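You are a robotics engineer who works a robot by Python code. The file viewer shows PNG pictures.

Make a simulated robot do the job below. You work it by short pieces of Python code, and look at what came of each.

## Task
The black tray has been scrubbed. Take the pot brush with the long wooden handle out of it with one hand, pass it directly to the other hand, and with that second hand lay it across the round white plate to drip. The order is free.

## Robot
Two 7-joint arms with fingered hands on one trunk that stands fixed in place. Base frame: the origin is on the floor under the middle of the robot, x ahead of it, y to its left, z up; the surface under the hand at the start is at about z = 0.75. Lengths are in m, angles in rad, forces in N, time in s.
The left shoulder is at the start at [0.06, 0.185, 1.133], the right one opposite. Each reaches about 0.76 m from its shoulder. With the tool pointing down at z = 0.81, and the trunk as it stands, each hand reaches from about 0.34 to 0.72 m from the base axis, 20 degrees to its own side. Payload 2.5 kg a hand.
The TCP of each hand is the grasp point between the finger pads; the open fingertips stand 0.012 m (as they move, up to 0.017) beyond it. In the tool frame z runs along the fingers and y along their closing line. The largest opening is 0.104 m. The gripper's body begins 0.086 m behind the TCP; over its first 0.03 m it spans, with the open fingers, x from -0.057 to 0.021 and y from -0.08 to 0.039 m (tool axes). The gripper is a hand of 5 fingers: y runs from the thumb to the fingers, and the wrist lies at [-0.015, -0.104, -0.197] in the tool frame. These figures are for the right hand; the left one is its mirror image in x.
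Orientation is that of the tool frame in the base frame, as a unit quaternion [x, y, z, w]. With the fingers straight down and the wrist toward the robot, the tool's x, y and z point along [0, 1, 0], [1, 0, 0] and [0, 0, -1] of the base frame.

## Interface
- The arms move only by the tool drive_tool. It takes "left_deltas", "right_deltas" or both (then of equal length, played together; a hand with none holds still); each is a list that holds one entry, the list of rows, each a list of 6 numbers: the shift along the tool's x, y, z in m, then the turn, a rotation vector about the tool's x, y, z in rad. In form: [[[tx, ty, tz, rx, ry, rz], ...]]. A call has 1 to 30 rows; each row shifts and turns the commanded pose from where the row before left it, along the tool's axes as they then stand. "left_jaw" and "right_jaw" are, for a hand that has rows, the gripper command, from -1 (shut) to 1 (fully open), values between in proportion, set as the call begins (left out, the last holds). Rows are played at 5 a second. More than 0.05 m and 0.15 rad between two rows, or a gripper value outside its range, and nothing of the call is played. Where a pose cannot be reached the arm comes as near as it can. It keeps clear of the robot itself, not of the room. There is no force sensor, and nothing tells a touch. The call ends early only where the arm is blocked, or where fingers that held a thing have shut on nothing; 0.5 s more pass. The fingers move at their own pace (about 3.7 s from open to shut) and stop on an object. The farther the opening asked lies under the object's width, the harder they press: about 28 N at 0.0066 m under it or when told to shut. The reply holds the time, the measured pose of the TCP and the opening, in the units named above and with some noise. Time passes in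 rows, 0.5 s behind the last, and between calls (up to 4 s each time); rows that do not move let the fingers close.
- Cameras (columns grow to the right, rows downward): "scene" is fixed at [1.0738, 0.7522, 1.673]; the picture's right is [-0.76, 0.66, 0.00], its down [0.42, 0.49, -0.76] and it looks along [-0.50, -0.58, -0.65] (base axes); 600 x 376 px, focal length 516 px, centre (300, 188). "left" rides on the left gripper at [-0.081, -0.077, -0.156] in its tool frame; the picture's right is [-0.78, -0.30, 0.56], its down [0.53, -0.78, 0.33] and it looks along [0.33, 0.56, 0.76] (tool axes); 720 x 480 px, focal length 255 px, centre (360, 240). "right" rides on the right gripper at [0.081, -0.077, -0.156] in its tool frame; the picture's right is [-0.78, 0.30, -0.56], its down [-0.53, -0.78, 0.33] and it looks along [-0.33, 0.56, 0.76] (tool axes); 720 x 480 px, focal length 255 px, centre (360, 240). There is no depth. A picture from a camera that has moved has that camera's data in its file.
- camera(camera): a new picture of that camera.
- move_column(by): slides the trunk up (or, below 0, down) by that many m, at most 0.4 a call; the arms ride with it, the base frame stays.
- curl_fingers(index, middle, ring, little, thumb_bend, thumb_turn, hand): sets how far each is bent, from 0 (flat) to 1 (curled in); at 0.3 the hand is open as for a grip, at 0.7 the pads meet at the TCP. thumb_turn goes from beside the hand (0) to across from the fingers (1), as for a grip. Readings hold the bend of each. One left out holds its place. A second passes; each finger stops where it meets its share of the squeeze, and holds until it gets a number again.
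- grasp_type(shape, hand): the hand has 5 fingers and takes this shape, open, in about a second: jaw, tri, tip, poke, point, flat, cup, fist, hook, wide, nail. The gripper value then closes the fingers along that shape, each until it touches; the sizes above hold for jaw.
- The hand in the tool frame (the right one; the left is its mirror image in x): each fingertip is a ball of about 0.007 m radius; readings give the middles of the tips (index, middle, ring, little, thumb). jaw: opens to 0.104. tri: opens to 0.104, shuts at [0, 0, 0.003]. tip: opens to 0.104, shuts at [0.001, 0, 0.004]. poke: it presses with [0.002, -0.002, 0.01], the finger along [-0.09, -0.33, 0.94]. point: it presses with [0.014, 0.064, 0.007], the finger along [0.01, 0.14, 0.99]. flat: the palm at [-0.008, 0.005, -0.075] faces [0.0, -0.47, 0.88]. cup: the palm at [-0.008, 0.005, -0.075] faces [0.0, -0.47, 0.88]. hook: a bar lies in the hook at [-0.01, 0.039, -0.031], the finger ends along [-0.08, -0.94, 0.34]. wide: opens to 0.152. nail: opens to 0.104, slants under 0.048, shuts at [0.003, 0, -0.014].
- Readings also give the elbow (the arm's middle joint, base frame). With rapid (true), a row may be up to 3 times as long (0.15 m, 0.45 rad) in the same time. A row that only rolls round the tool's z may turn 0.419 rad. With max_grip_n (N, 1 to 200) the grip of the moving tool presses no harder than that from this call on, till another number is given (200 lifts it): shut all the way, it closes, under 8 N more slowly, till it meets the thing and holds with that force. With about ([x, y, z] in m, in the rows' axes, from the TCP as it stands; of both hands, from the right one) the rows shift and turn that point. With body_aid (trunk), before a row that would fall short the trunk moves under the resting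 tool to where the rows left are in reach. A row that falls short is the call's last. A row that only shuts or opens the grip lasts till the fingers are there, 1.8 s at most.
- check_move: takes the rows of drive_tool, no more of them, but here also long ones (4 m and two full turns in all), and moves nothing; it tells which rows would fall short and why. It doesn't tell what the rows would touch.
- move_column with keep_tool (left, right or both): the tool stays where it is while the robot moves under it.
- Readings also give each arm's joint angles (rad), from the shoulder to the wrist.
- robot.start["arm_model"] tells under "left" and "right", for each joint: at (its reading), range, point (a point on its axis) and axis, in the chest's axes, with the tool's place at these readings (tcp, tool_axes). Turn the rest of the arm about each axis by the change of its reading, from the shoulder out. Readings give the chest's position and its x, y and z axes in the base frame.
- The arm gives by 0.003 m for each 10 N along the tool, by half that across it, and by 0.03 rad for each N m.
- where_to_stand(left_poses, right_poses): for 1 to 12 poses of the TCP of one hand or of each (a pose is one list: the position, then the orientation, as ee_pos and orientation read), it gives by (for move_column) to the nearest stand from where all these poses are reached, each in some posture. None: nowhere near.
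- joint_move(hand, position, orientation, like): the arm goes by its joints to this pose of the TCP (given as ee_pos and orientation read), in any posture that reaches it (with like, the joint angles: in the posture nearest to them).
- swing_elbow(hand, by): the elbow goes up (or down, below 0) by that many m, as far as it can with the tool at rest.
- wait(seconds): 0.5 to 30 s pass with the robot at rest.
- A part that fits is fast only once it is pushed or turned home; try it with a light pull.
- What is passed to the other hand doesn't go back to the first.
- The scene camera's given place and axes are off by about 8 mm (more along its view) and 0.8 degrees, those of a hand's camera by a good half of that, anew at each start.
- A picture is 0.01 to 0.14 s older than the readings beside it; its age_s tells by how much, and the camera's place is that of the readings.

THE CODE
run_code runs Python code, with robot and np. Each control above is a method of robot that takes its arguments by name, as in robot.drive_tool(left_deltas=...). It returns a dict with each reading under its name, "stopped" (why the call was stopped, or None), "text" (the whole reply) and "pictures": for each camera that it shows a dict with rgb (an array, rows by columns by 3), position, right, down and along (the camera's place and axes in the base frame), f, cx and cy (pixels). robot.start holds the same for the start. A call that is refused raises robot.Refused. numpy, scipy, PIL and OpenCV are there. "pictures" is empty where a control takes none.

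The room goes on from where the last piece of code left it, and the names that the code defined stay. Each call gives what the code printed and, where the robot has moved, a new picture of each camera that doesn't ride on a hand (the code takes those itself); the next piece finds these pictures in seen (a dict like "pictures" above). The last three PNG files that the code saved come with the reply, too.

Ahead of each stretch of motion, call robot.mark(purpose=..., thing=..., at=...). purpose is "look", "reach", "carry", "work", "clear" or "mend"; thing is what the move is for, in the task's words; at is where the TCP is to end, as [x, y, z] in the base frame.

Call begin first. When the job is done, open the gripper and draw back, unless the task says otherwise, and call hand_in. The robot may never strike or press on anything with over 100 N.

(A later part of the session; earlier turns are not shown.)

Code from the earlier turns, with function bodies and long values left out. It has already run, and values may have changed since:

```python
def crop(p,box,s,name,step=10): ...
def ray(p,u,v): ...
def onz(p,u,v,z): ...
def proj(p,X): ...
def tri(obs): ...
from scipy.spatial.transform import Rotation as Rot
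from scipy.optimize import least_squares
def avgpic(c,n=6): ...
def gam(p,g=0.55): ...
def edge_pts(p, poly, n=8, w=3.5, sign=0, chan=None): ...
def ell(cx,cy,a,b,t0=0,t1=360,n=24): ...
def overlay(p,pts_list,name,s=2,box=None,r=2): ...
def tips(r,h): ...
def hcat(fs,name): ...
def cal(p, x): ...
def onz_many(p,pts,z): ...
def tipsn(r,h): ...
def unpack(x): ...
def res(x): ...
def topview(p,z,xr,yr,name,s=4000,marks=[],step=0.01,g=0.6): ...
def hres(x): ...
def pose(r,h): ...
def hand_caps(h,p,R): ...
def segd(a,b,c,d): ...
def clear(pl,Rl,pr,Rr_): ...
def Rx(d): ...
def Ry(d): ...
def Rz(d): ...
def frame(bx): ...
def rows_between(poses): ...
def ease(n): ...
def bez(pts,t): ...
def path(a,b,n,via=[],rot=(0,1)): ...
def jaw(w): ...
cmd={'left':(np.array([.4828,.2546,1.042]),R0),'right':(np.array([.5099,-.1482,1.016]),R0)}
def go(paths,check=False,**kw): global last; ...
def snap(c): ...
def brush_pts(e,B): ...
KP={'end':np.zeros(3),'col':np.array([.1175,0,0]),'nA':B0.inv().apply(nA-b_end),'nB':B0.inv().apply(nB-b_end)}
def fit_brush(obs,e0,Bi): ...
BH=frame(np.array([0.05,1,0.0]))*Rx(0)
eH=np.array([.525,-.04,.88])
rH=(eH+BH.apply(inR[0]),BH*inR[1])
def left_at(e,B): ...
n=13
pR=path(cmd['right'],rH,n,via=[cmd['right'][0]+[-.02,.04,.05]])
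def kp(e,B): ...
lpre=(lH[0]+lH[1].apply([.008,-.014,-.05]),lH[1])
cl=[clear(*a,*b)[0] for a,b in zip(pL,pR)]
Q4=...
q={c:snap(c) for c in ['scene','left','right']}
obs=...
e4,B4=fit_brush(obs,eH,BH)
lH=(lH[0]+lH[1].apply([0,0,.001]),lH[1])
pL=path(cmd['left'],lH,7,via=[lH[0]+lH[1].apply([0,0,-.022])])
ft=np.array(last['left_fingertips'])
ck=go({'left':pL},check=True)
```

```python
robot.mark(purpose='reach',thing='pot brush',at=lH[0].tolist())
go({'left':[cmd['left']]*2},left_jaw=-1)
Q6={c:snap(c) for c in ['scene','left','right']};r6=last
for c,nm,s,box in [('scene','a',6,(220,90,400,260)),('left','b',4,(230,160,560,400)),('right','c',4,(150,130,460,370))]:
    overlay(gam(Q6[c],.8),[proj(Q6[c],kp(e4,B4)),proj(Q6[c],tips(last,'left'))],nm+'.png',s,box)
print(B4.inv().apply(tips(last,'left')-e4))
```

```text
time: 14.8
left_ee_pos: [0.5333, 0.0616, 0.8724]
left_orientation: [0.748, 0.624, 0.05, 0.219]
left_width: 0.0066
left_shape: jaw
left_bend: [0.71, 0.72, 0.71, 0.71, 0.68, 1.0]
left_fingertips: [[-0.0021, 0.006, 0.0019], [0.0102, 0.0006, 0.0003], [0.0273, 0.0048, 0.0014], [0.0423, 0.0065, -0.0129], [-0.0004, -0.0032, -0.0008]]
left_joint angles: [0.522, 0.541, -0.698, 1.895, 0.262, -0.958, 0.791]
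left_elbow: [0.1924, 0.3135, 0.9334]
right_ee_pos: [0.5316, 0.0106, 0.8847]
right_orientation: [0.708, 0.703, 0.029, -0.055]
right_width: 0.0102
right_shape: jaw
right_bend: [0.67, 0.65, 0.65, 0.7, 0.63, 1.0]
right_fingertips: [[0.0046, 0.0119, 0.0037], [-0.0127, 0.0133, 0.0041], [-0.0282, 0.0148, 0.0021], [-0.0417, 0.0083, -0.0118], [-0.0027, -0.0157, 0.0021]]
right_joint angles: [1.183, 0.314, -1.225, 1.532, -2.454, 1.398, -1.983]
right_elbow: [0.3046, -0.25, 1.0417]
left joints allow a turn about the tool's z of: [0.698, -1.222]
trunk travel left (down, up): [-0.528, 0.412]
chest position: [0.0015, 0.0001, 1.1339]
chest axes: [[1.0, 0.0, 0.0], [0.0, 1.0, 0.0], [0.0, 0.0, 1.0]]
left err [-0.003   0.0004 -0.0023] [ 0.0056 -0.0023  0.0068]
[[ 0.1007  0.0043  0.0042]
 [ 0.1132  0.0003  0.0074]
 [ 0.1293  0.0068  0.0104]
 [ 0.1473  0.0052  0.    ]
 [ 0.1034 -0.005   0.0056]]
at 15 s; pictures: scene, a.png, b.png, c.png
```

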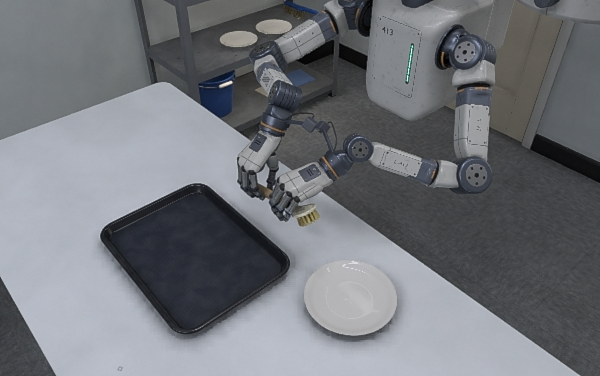

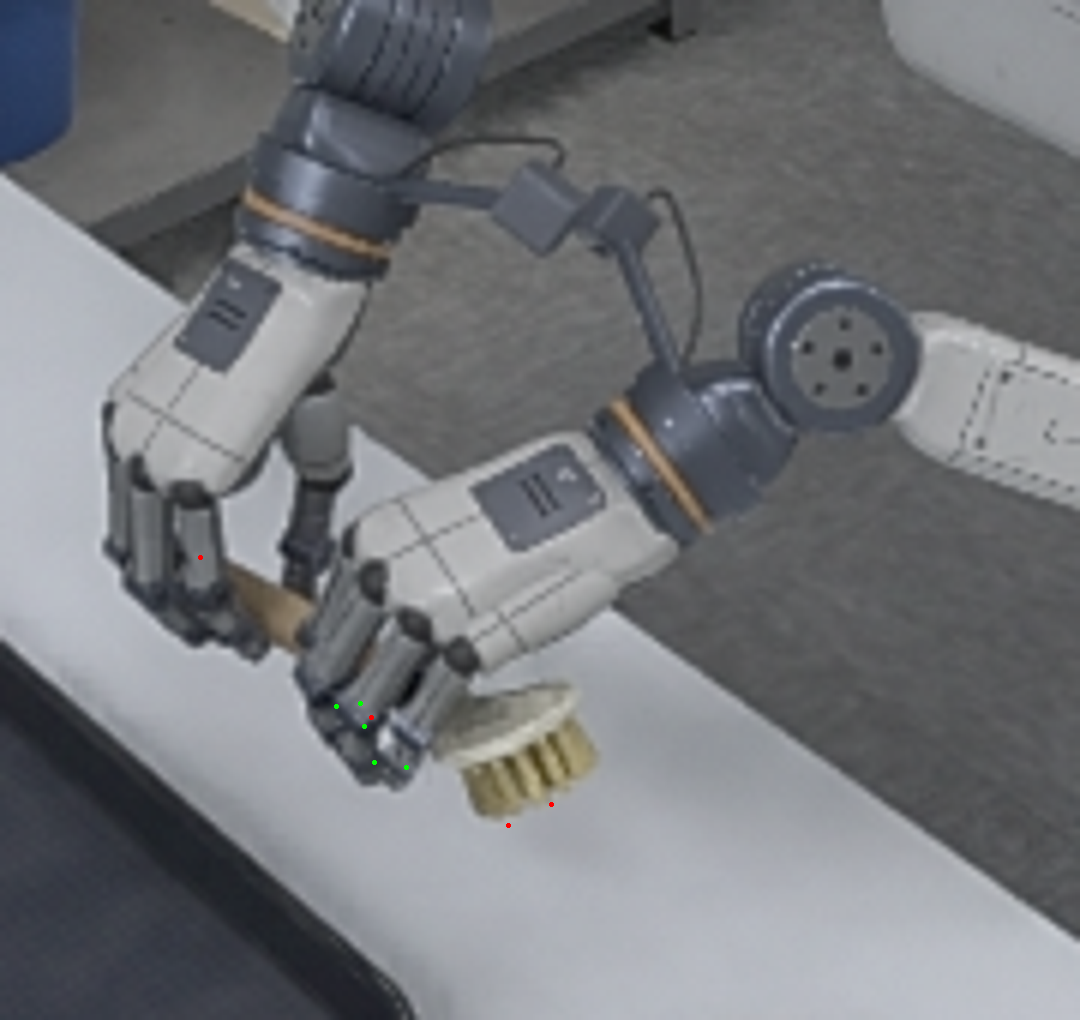

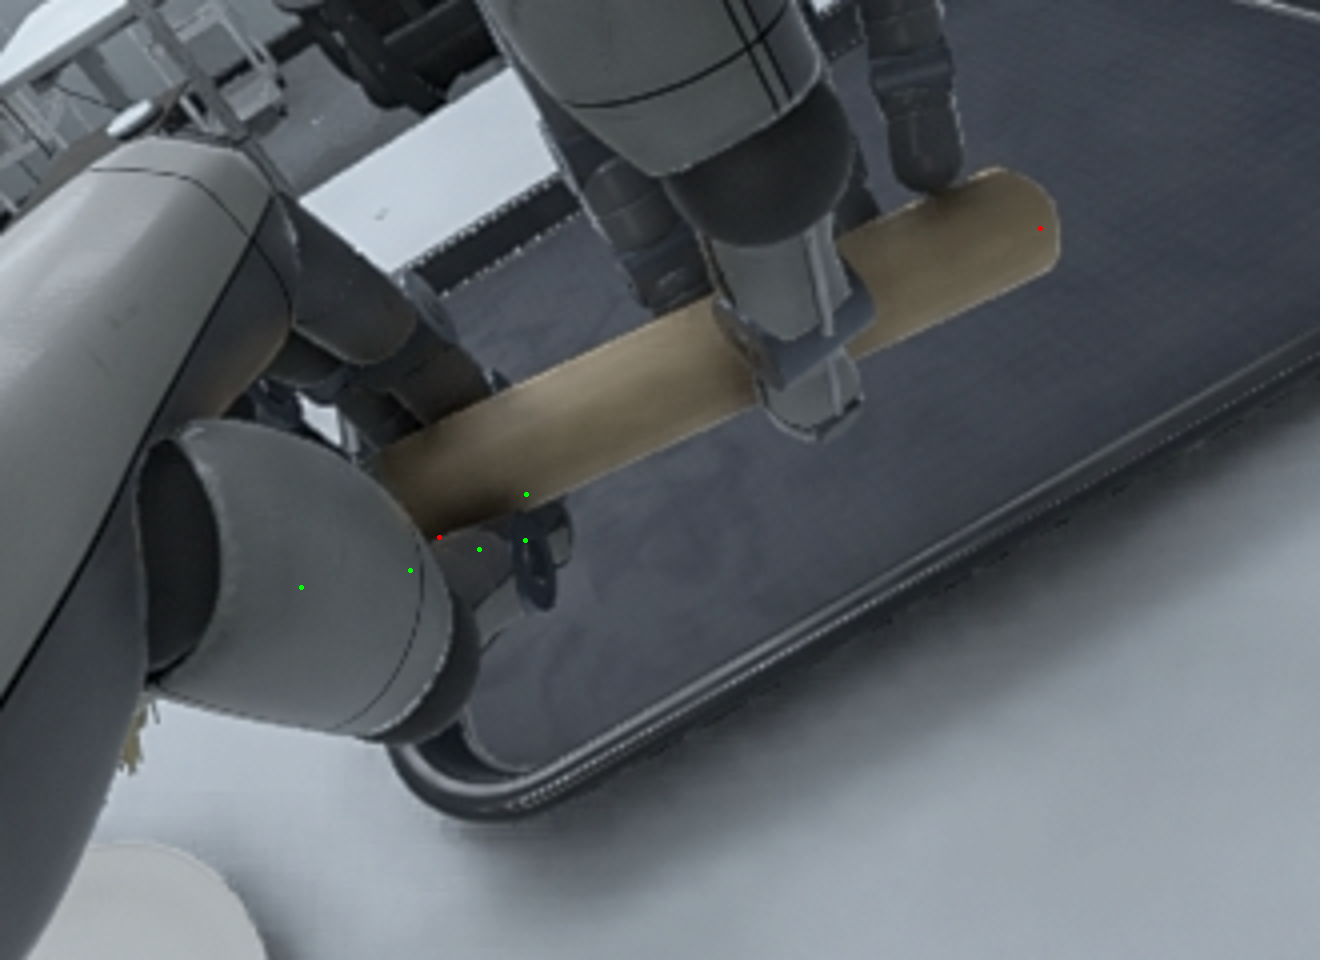

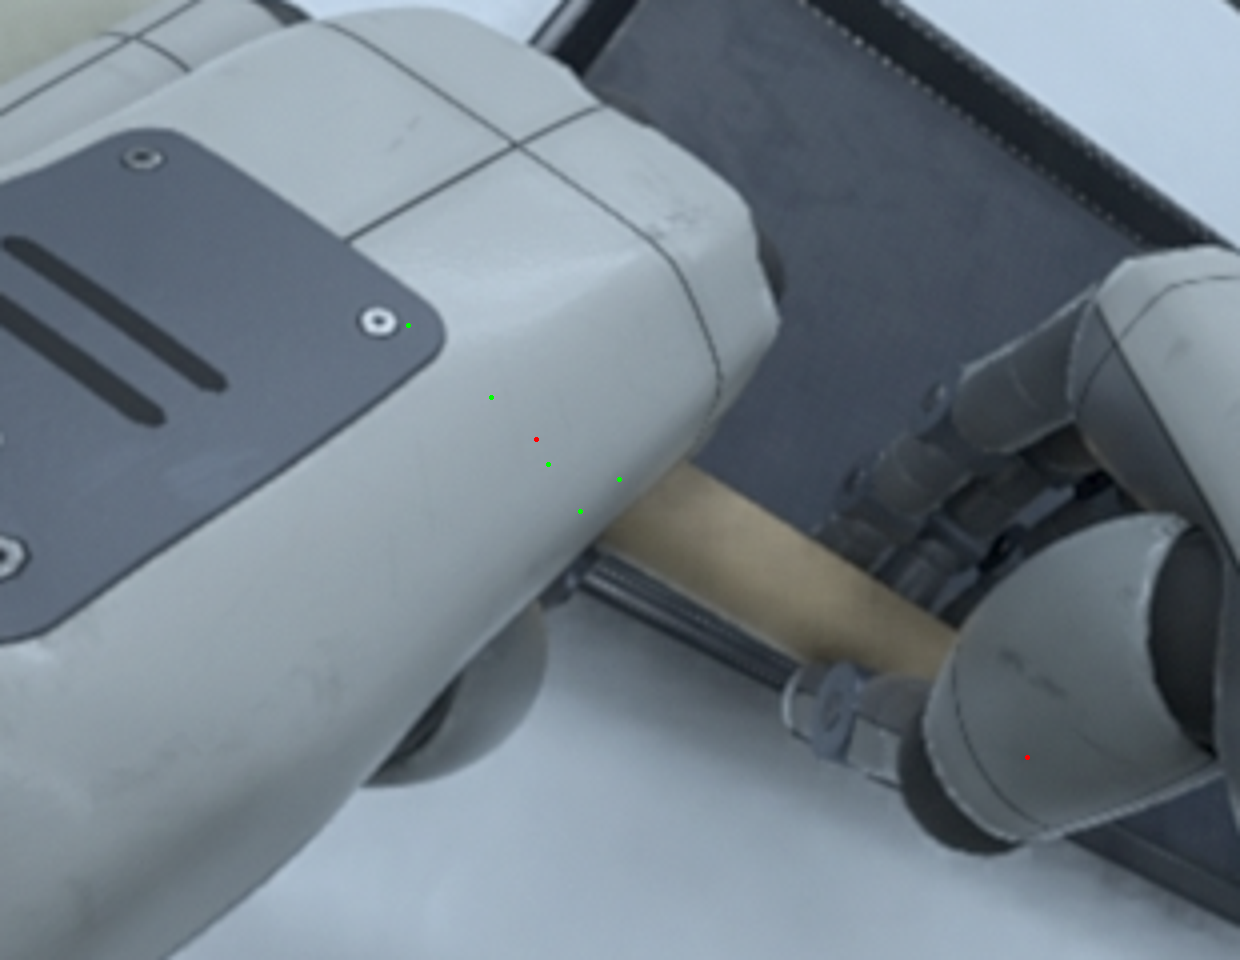

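```python
q={c:snap(c) for c in ['scene','left','right']}
def fit_axis(edges,e0,B0_,extra=[],rad=.0098):
    def f(x):
        B=B0_*Rot.from_rotvec([0,x[3],x[4]]);e=e0+x[:3];u=B.apply([1,0,0]);r=[]
        for p,pts in edges:
            for uv in pts:
                o,d=ray(p,*uv);n=np.cross(u,d);n/=np.linalg.norm(n);r.append((abs((e-o)@n)-rad)/.001)
        for p,k,uu,vv,s in extra: r+=list((proj(p,e+B.apply(KP[k]))-[uu,vv])/s)
        return np.array(r)
    s=least_squares(f,np.zeros(5),x_scale=.01,loss='soft_l1');print('res',s.fun.round(1))
    return e0+s.x[:3],B0_*Rot.from_rotvec([0,s.x[3],s.x[4]])
crop(gam(q['scene'],.8),(230,150,335,240),11,'a.png')
crop(gam(q['left'],.7),(300,170,520,340),6,'b.png')
crop(gam(q['right'],.7),(260,190,440,350),6,'c.png')
ed=[(q['left'],edge_pts(q['left'],[(340,266),(388,242)],chan=[1,0,-1])),(q['left'],edge_pts(q['left'],[(372,282),(415,263)],chan=[1,0,-1])),(q['left'],edge_pts(q['left'],[(448,248),(490,229)],chan=[1,0,-1])),
(q['right'],edge_pts(q['right'],[(325,247),(384,286)],chan=[1,0,-1])),(q['right'],edge_pts(q['right'],[(304,268),(346,294)],chan=[1,0,-1]))]
Bi=B4*Ry(10)
e6,B6=fit_axis(ed,e4+[0,0,-.004],Bi,[(q['left'],'end',489,213.5,2),(q['scene'],'nB',315,204.7,1.5)])
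print(kp(e6,B6),(B4.inv()*B6).as_euler('XYZ',degrees=True))
for h in ['left','right']: print(h,B6.inv().apply(tips(last,h)-e6))
```

```text
res [-0.1 -0.1 -0.1  0.1  0.2  0.2  0.3  0.3  0.1  0.2  0.1  0.1  0.1  0.2
  0.2  0.2  0.1  0.1  0.   0.   0.  -0.1 -0.1 -0.1  0.1  0.1  0.1  0.1
  0.   0.1  0.1 -0.  -0.  -0.1 -0.2 -0.4  0.4  0.2  0.4  0.2  0.2  0.1
  0.3  0.1]
[[ 0.5321 -0.0451  0.8739]
 [ 0.5283  0.0704  0.8953]
 [ 0.5349  0.1626  0.9397]
 [ 0.5165  0.1627  0.9391]] [ 0.0026 10.0452 -6.5563]
left [[0.1013 0.0096 0.0196]
 [0.1135 0.007  0.0249]
 [0.128  0.0152 0.0307]
 [0.1475 0.0159 0.0236]
 [0.1048 0.0007 0.0214]]
right [[ 0.0605  0.0132  0.0043]
 [ 0.0432  0.0139  0.0037]
 [ 0.0278  0.0149  0.0008]
 [ 0.0155  0.0088 -0.0144]
 [ 0.0545 -0.0145  0.0005]]
at 15 s; pictures: a.png, b.png, c.png
```

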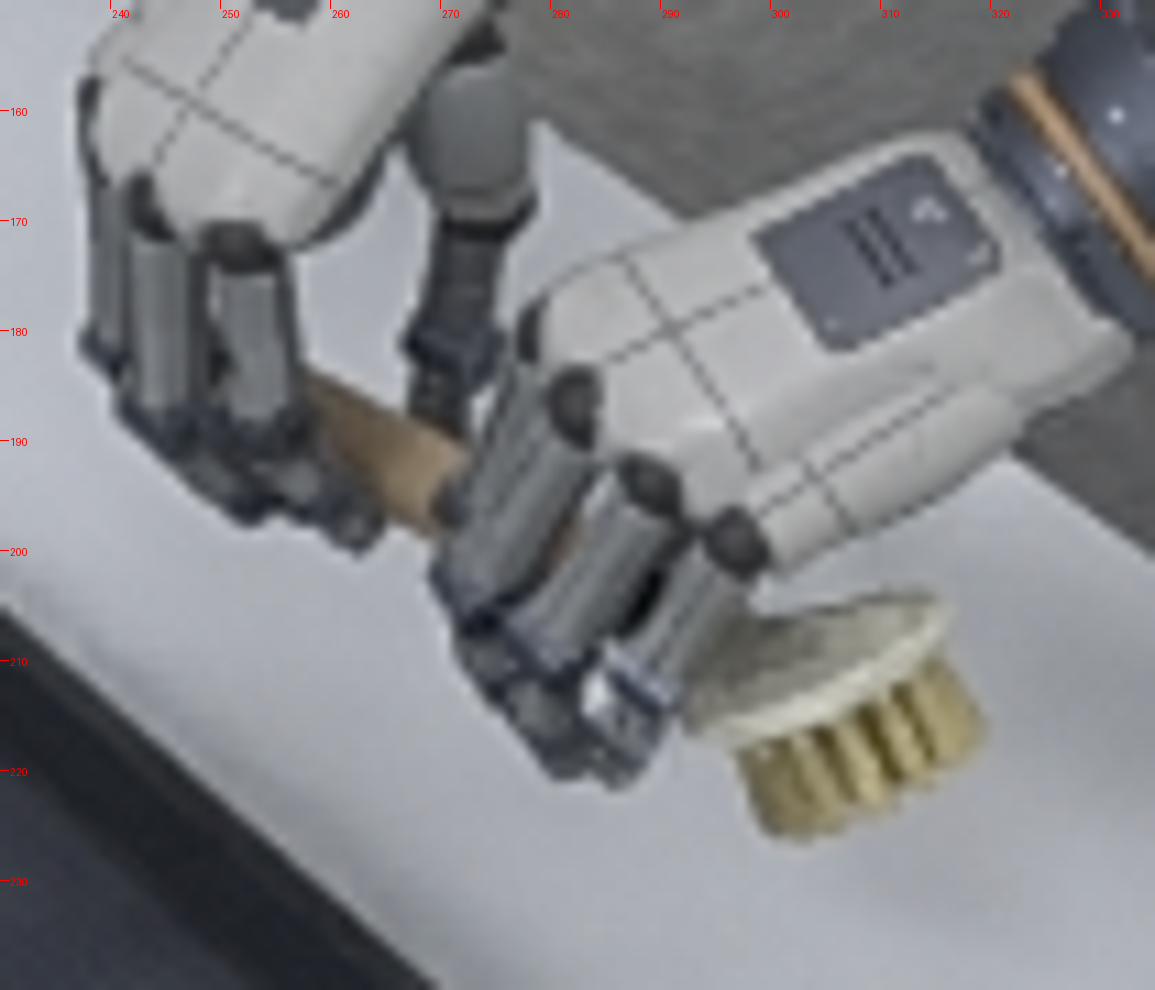

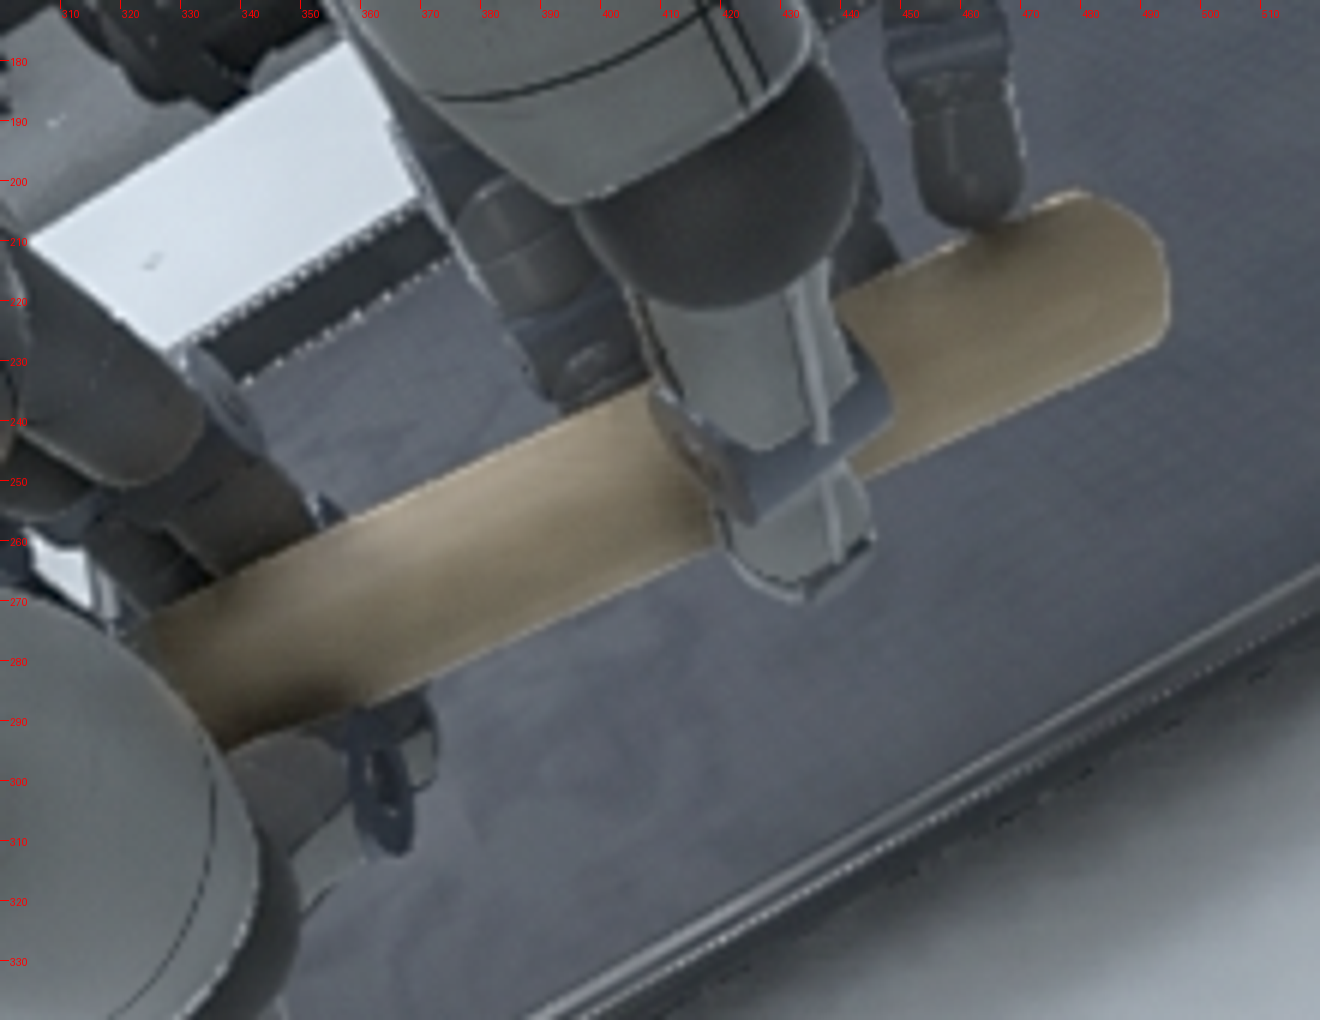

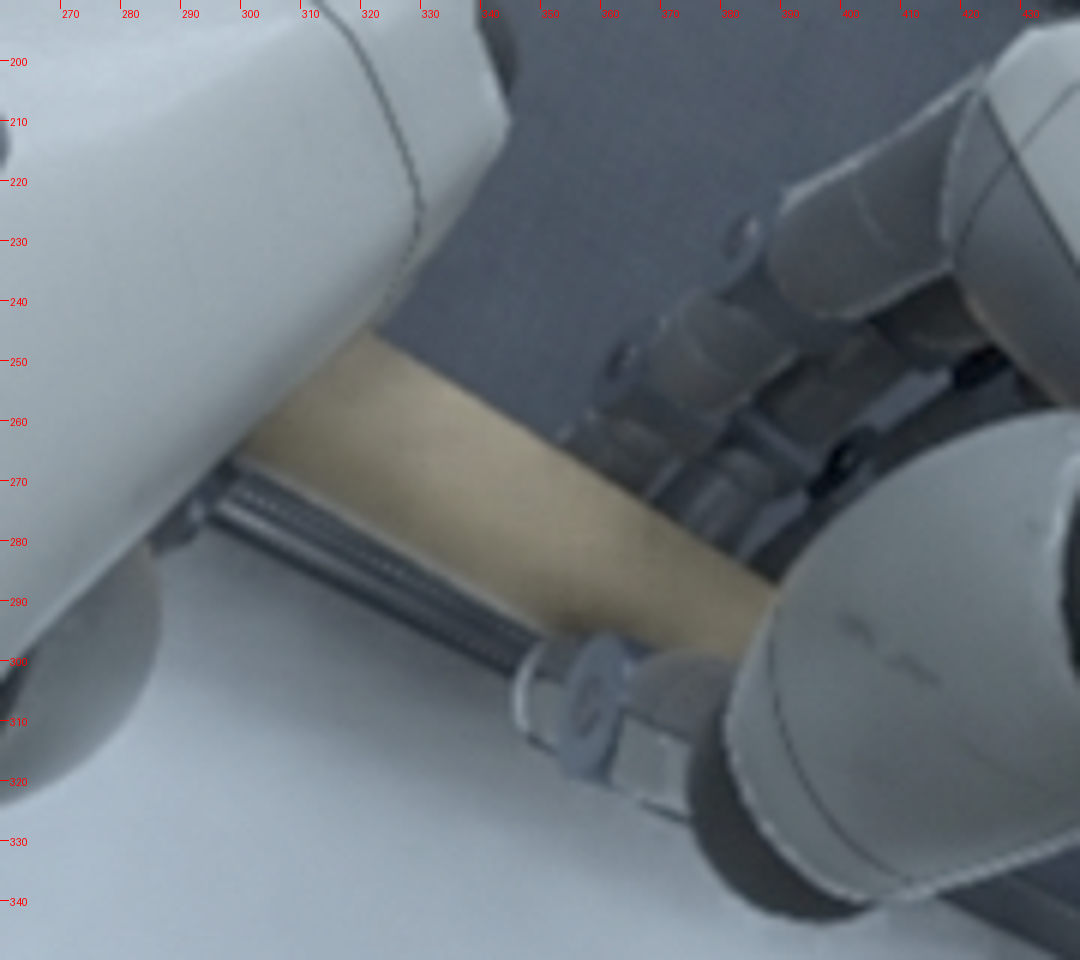

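```python
robot.mark(purpose='mend',thing='pot brush',at=lH[0].tolist())
go({'left':[cmd['left']]*2},left_jaw=jaw(.036))
q=Q7={c:snap(c) for c in ['scene','left','right']};r7=last
crop(gam(q['scene'],.8),(230,150,335,245),11,'a.png')
crop(gam(q['left'],.7),(300,170,520,350),6,'b.png')
crop(gam(q['right'],.7),(260,190,440,350),6,'c.png')
```

```text
time: 16.2
left_ee_pos: [0.5372, 0.0618, 0.8759]
left_orientation: [0.745, 0.628, 0.052, 0.22]
left_width: 0.036
left_shape: jaw
left_bend: [0.56, 0.56, 0.56, 0.56, 0.56, 1.0]
left_fingertips: [[-0.0049, 0.025, 0.0045], [0.0116, 0.0249, 0.004], [0.028, 0.0248, 0.0003], [0.0431, 0.0276, -0.0121], [-0.0006, -0.026, 0.0025]]
left_joint angles: [0.524, 0.538, -0.695, 1.901, 0.251, -0.969, 0.799]
left_elbow: [0.1961, 0.3149, 0.9353]
right_ee_pos: [0.5307, 0.0086, 0.8823]
right_orientation: [0.709, 0.702, 0.025, -0.052]
right_width: 0.0102
right_shape: jaw
right_bend: [0.66, 0.67, 0.68, 0.7, 0.63, 1.0]
right_fingertips: [[0.0079, 0.012, 0.0042], [-0.0119, 0.0123, 0.0037], [-0.0275, 0.011, 0.0003], [-0.043, 0.0084, -0.0126], [0.0002, -0.0158, 0.0029]]
right_joint angles: [1.182, 0.312, -1.234, 1.534, -2.463, 1.401, -1.977]
right_elbow: [0.3063, -0.2488, 1.0403]
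left joints allow a turn about the tool's z of: [0.698, -1.222]
trunk travel left (down, up): [-0.528, 0.412]
chest position: [0.0015, 0.0001, 1.1339]
chest axes: [[1.0, 0.0, 0.0], [0.0, 1.0, 0.0], [0.0, 0.0, 1.0]]
left err [0.0009 0.0006 0.0012] [ 0.0007  0.0015 -0.0022]
at 16 s; pictures: scene, a.png, b.png, c.png
```

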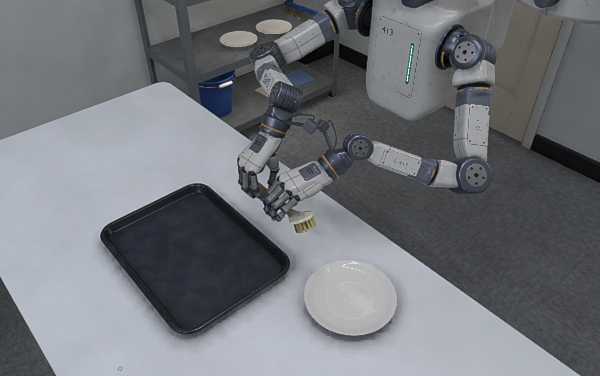

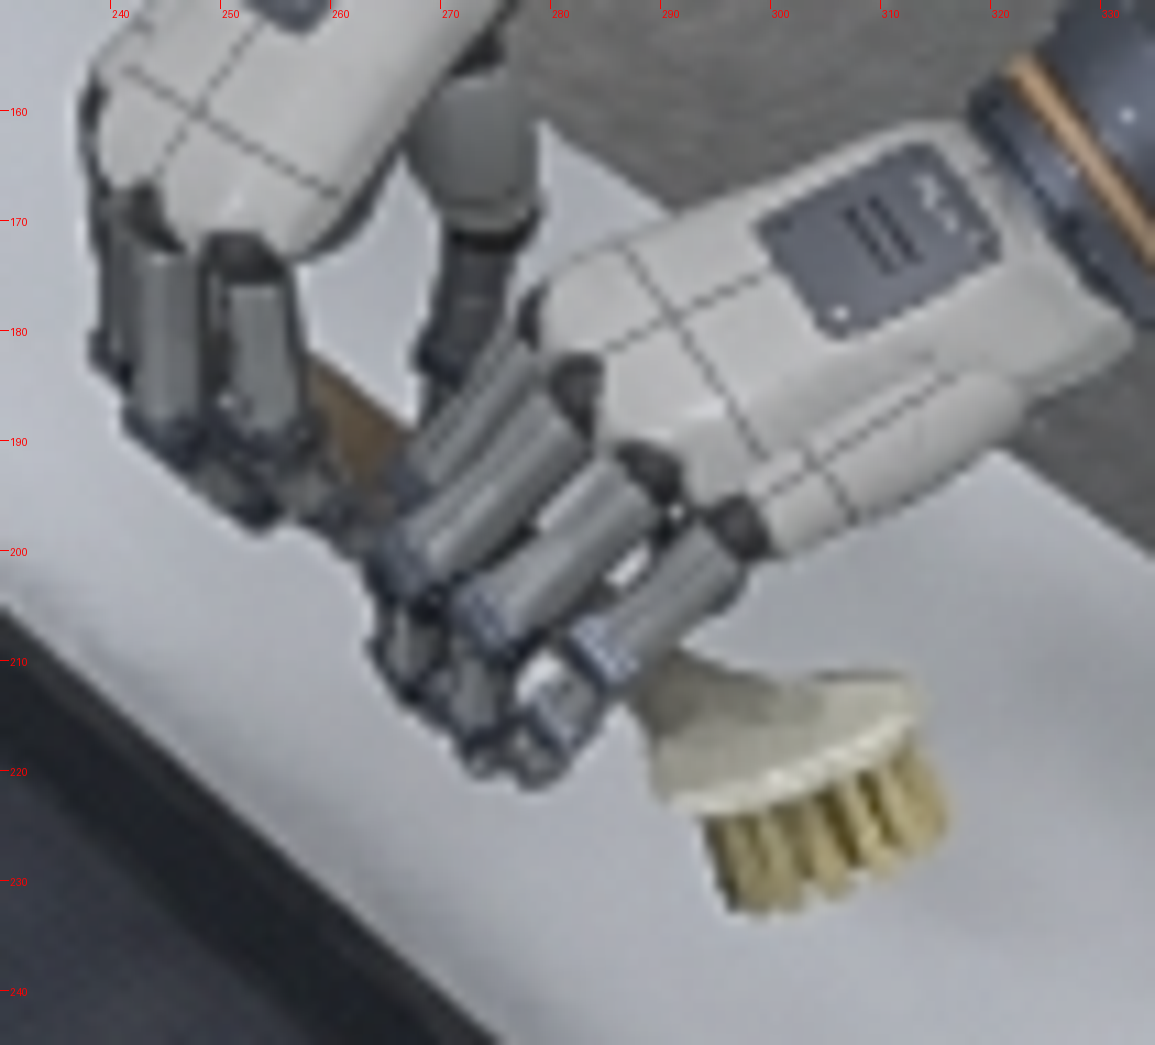

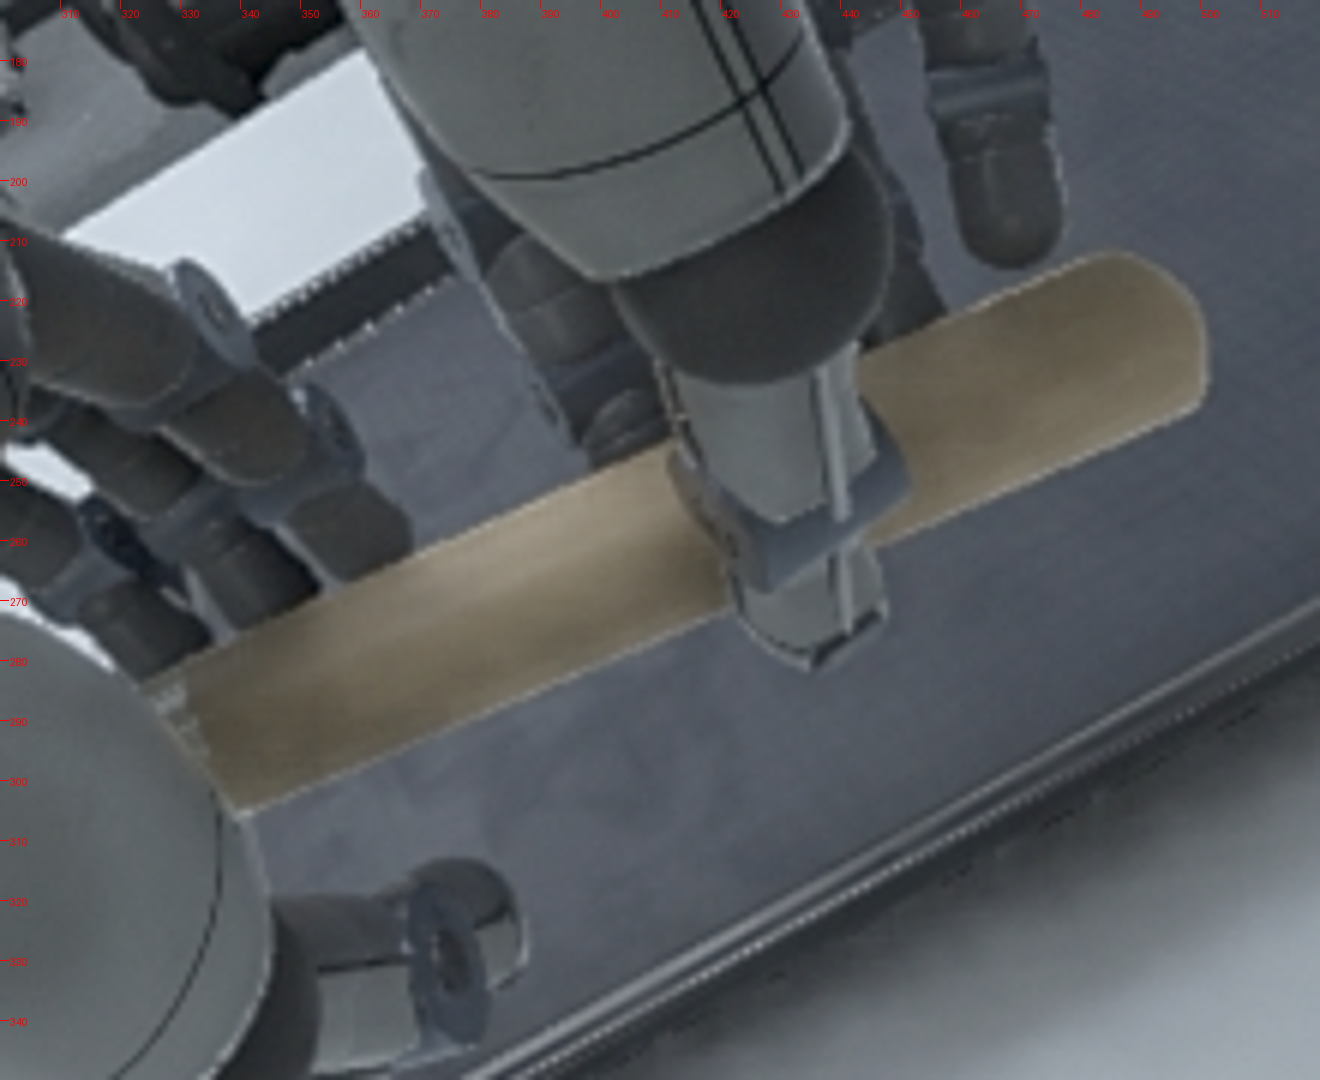

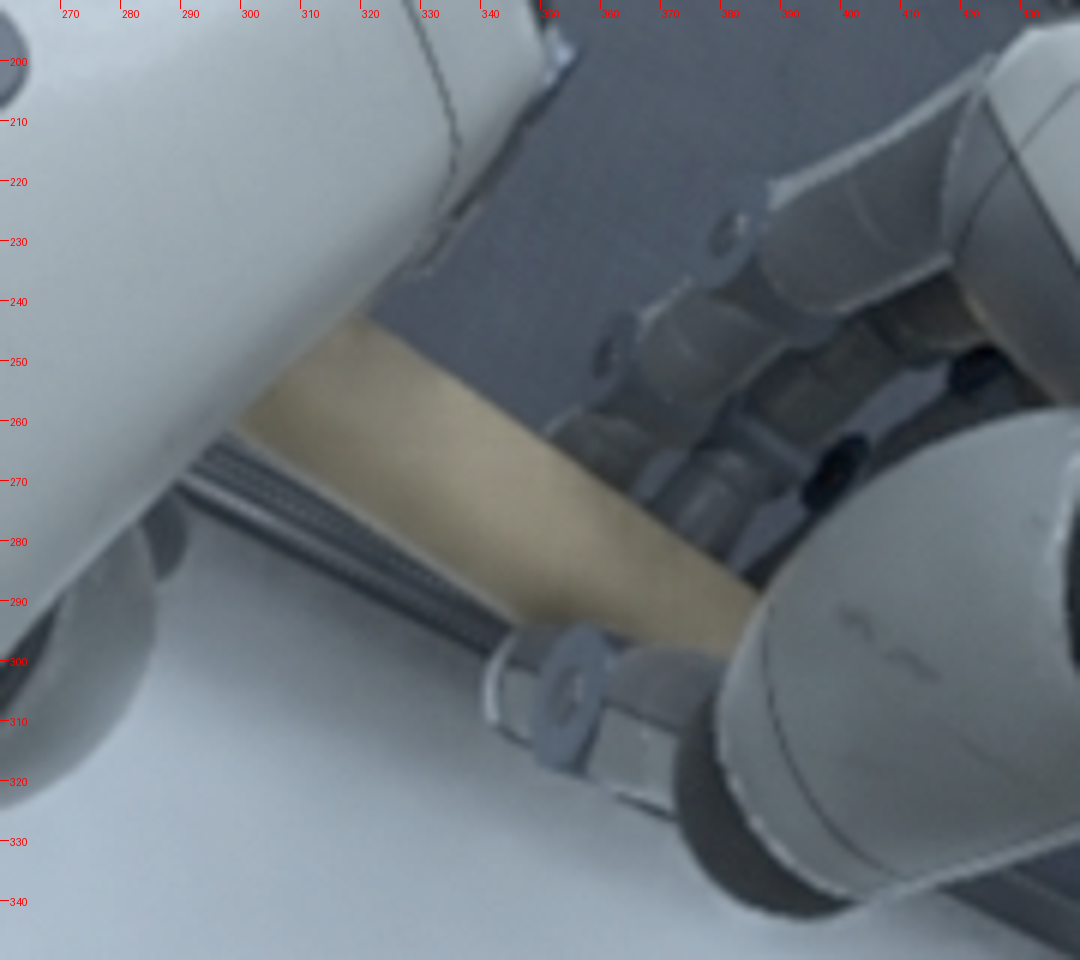

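```python
ch=[1,0,-1]
ed=[(q['left'],edge_pts(q['left'],x,chan=ch)) for x in [[(342,273.5),(397,249)],[(346,303.5),(418,273.5)],[(450,259.5),(496,239)],[(460,221.5),(480,213)]]]+[(q['right'],edge_pts(q['right'],x,chan=ch)) for x in [[(324,244.5),(383,286.5)],[(302,263.5),(344,291.5)]]]
e7,B7=fit_axis(ed,e6,B4*Ry(6),[(q['left'],'end',494.5,224.5,2),(q['left'],'col',334.5,294,1.5),(q['scene'],'nB',312.7,213,1.5)])
print(kp(e7,B7),(B4.inv()*B7).as_euler('XYZ',degrees=True))
for h in ['left','right']: print(h,B7.inv().apply(tips(last,h)-e7))
p,R=pose(last,'left');print(R.inv().apply(e7+B7.apply([.1,0,0])-p),(B7.inv()*R).as_euler('XYZ',degrees=True))
for sL in (.102,.105):
 for pit,tl in [(-22,14),(-22,10),(-22,7),(-20,10),(-18,10)]:
    GL=Rx(pit)*Ry(-tl)*Rz(2)
    t=(e7+B7.apply([sL,0,0])+(B7*GL).apply([0,0,-.002]),B7*GL)
    print(sL,pit,tl,[(float(a),b,c) for a,b,c in clear(*t,*pose(last,'right')) if not(b.startswith('idx') and c.startswith('idx'))][:3],clear(*t,*pose(last,'right'))[0][0])
```

```text
res [ 0.   0.   0.  -0.   0.1  0.1  0.2  0.3  0.2  0.2  0.3  0.3  0.3  0.4
  0.3  0.3  0.7  0.6  0.6  0.6  0.6  0.6  0.5  0.5  0.5  0.6  0.7  0.5
  0.5  0.4  0.4  0.4  0.1  0.2  0.1  0.2  0.2  0.4  0.2  0.4 -0.3 -0.3
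 -0.4  0.3 -0.  -0.2 -0.2  0.1 -0.9 -0.2  0.5 -0.9  0.8  1.7]
[[ 0.5262 -0.0391  0.8755]
 [ 0.5331  0.0775  0.8883]
 [ 0.5488  0.1717  0.9255]
 [ 0.5305  0.1734  0.9252]] [-0.0045  5.6488 -1.4609]
left [[ 0.0943  0.0288  0.0036]
 [ 0.11    0.0309  0.0082]
 [ 0.1267  0.0319  0.01  ]
 [ 0.145   0.0322  0.0028]
 [ 0.0999 -0.0184  0.0227]]
right [[ 0.0568  0.013   0.0034]
 [ 0.0371  0.0143  0.0029]
 [ 0.0214  0.0139 -0.0005]
 [ 0.0058  0.0128 -0.0135]
 [ 0.0478 -0.0143  0.0004]]
[-0.0048 -0.0003 -0.0108] [-22.1195 -19.6987   1.0834]
0.102 -22 14 [(0.0201, 'idx1', 'palm1'), (0.0218, 'idx2', 'palm1'), (0.0243, 'cuff', 'cam')] 0.0179
0.102 -22 10 [(0.0175, 'idx1', 'palm1'), (0.0198, 'cuff', 'cam'), (0.0199, 'idx2', 'palm1')] 0.0156
0.102 -22 7 [(0.0155, 'idx1', 'palm1'), (0.0175, 'cuff', 'cam'), (0.0186, 'idx2', 'palm1')] 0.0139
0.102 -20 10 [(0.0147, 'cuff', 'cam'), (0.0163, 'cam', 'wrist'), (0.0175, 'idx1', 'palm1')] 0.0147
0.102 -18 10 [(0.0094, 'cuff', 'cam'), (0.0095, 'cam', 'wrist'), (0.0175, 'idx1', 'palm1')] 0.0094
0.105 -22 14 [(0.0229, 'idx1', 'palm1'), (0.0245, 'idx2', 'palm1'), (0.0252, 'cuff', 'cam')] 0.0209
0.105 -22 10 [(0.0202, 'idx1', 'palm1'), (0.0205, 'cuff', 'cam'), (0.0225, 'idx2', 'palm1')] 0.0186
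0.105 -22 7 [(0.0178, 'cuff', 'cam'), (0.0182, 'idx1', 'palm1'), (0.0212, 'idx2', 'palm1')] 0.0169
0.105 -20 10 [(0.0154, 'cuff', 'cam'), (0.0171, 'cam', 'wrist'), (0.0203, 'idx1', 'palm1')] 0.0154
0.105 -18 10 [(0.0102, 'cuff', 'cam'), (0.0104, 'cam', 'wrist'), (0.0191, 'cam', 'cuff')] 0.0102
at 16 s; pictures: none, as the robot has not moved
```

```python
sL=.104;GL=Rx(-22)*Ry(-11)*Rz(2)
lH=(e7+B7.apply([sL,0,0])+(B7*GL).apply([0,0,-.0024]),B7*GL)
pL=path(cmd['left'],lH,4)
print(lH[0]-cmd['left'][0],min(clear(*a,*rH)[0] for a in pL))
ck=go({'left':pL},check=True)
if ck['text'].startswith('every row'):
    robot.mark(purpose='mend',thing='pot brush',at=lH[0].tolist())
    go({'left':pL})
    p,R=pose(last,'left');a=R.inv().apply(e7+B7.apply([sL,0,0])-p);print('axis in tool',a)
    if not last['stopped'] and abs(a[1])<.003 and 0<a[2]<.0045:
        go({'left':[cmd['left']]*2},left_jaw=-1,max_grip_n=16)
q=Q8={c:snap(c) for c in ['scene','left','right']};r8=last
crop(gam(q['scene'],.8),(230,150,335,245),11,'a.png')
crop(gam(q['left'],.7),(300,170,520,350),6,'b.png')
crop(gam(q['right'],.7),(260,190,440,350),6,'c.png')
for h in ['left','right']: print(h,B7.inv().apply(tips(last,h)-e7))
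```

```text
[-0.0049  0.0031  0.0144] (np.float64(0.0174), 'idx2', 'idx2')
every row is in reach
left fingertips at the last pose, as now bent (base frame): [[0.554, 0.055, 0.896], [0.557, 0.072, 0.895], [0.559, 0.089, 0.898], [0.559, 0.105, 0.909], [0.509, 0.068, 0.877]]
time: 17.5
left_ee_pos: [0.5321, 0.0642, 0.8891]
left_orientation: [0.744, 0.637, 0.107, 0.17]
left_width: 0.036
left_shape: jaw
left_bend: [0.56, 0.56, 0.56, 0.56, 0.56, 1.0]
left_fingertips: [[-0.0059, 0.025, 0.0034], [0.0116, 0.0249, 0.004], [0.028, 0.0248, 0.0003], [0.0431, 0.0276, -0.0121], [-0.0006, -0.026, 0.0025]]
left_joint angles: [0.578, 0.492, -0.742, 1.957, 0.133, -1.169, 0.785]
left_elbow: [0.2068, 0.2998, 0.937]
right_ee_pos: [0.5307, 0.0089, 0.8825]
right_orientation: [0.709, 0.703, 0.025, -0.052]
right_width: 0.0103
right_shape: jaw
right_bend: [0.68, 0.67, 0.67, 0.7, 0.63, 1.0]
right_fingertips: [[0.0135, 0.0089, 0.0031], [-0.0108, 0.0119, 0.0027], [-0.0274, 0.0122, -0.0001], [-0.0429, 0.0093, -0.012], [-0.0015, -0.0178, 0.0029]]
right_joint angles: [1.182, 0.312, -1.234, 1.534, -2.463, 1.403, -1.977]
right_elbow: [0.3063, -0.2488, 1.0403]
left joints allow a turn about the tool's z of: [3.665, -1.047]
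trunk travel left (down, up): [-0.528, 0.412]
chest position: [0.0015, 0.0001, 1.1339]
chest axes: [[1.0, 0.0, 0.0], [0.0, 1.0, 0.0], [0.0, 0.0, 1.0]]
left err [ 0.0007 -0.0001  0.0001] [-0.0001 -0.0028 -0.0007]
axis in tool [ 0.     -0.0007  0.0022]
time: 19.8
left_ee_pos: [0.5305, 0.0651, 0.8895]
left_orientation: [0.743, 0.638, 0.106, 0.17]
left_width: 0.0
left_shape: jaw
left_bend: [0.7, 0.71, 0.71, 0.71, 0.68, 1.0]
left_fingertips: [[-0.0059, 0.0051, 0.0035], [0.0111, 0.003, 0.0043], [0.0281, 0.0048, -0.0001], [0.0421, 0.0053, -0.0113], [0.0, -0.0079, 0.0012]]
left_joint angles: [0.578, 0.494, -0.74, 1.96, 0.134, -1.169, 0.785]
left_elbow: [0.2068, 0.2998, 0.937]
right_ee_pos: [0.531, 0.0082, 0.8819]
right_orientation: [0.71, 0.702, 0.024, -0.051]
right_width: 0.0103
right_shape: jaw
right_bend: [0.65, 0.67, 0.69, 0.7, 0.64, 1.0]
right_fingertips: [[0.0071, 0.0128, 0.0033], [-0.0105, 0.0118, 0.0024], [-0.0266, 0.0108, -0.0007], [-0.0426, 0.0087, -0.0127], [0.0019, -0.0156, 0.0035]]
right_joint angles: [1.182, 0.312, -1.236, 1.532, -2.464, 1.403, -1.977]
right_elbow: [0.3063, -0.2488, 1.0403]
left joints allow a turn about the tool's z of: [3.665, -1.047]
trunk travel left (down, up): [-0.529, 0.411]
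chest position: [0.0015, 0.0001, 1.1339]
chest axes: [[1.0, 0.0, 0.0], [0.0, 1.0, 0.0], [0.0, 0.0, 1.0]]
stopped in row 1 (left hand): the held thing left the tool; the commanded pose is now the measured one
left err [-0.0009  0.0008  0.0005] [ 0.001  -0.0037 -0.0038]
left [[ 0.0986  0.0035 -0.0023]
 [ 0.1152  0.0036  0.002 ]
 [ 0.1326  0.0054  0.0002]
 [ 0.1485  0.0032 -0.0078]
 [ 0.1052 -0.0087  0.0015]]
right [[ 0.0556  0.0142  0.0029]
 [ 0.038   0.0141  0.0019]
 [ 0.0219  0.014  -0.0013]
 [ 0.0059  0.0133 -0.0134]
 [ 0.0491 -0.0139  0.0014]]
at 20 s; pictures: scene, a.png, b.png, c.png
```

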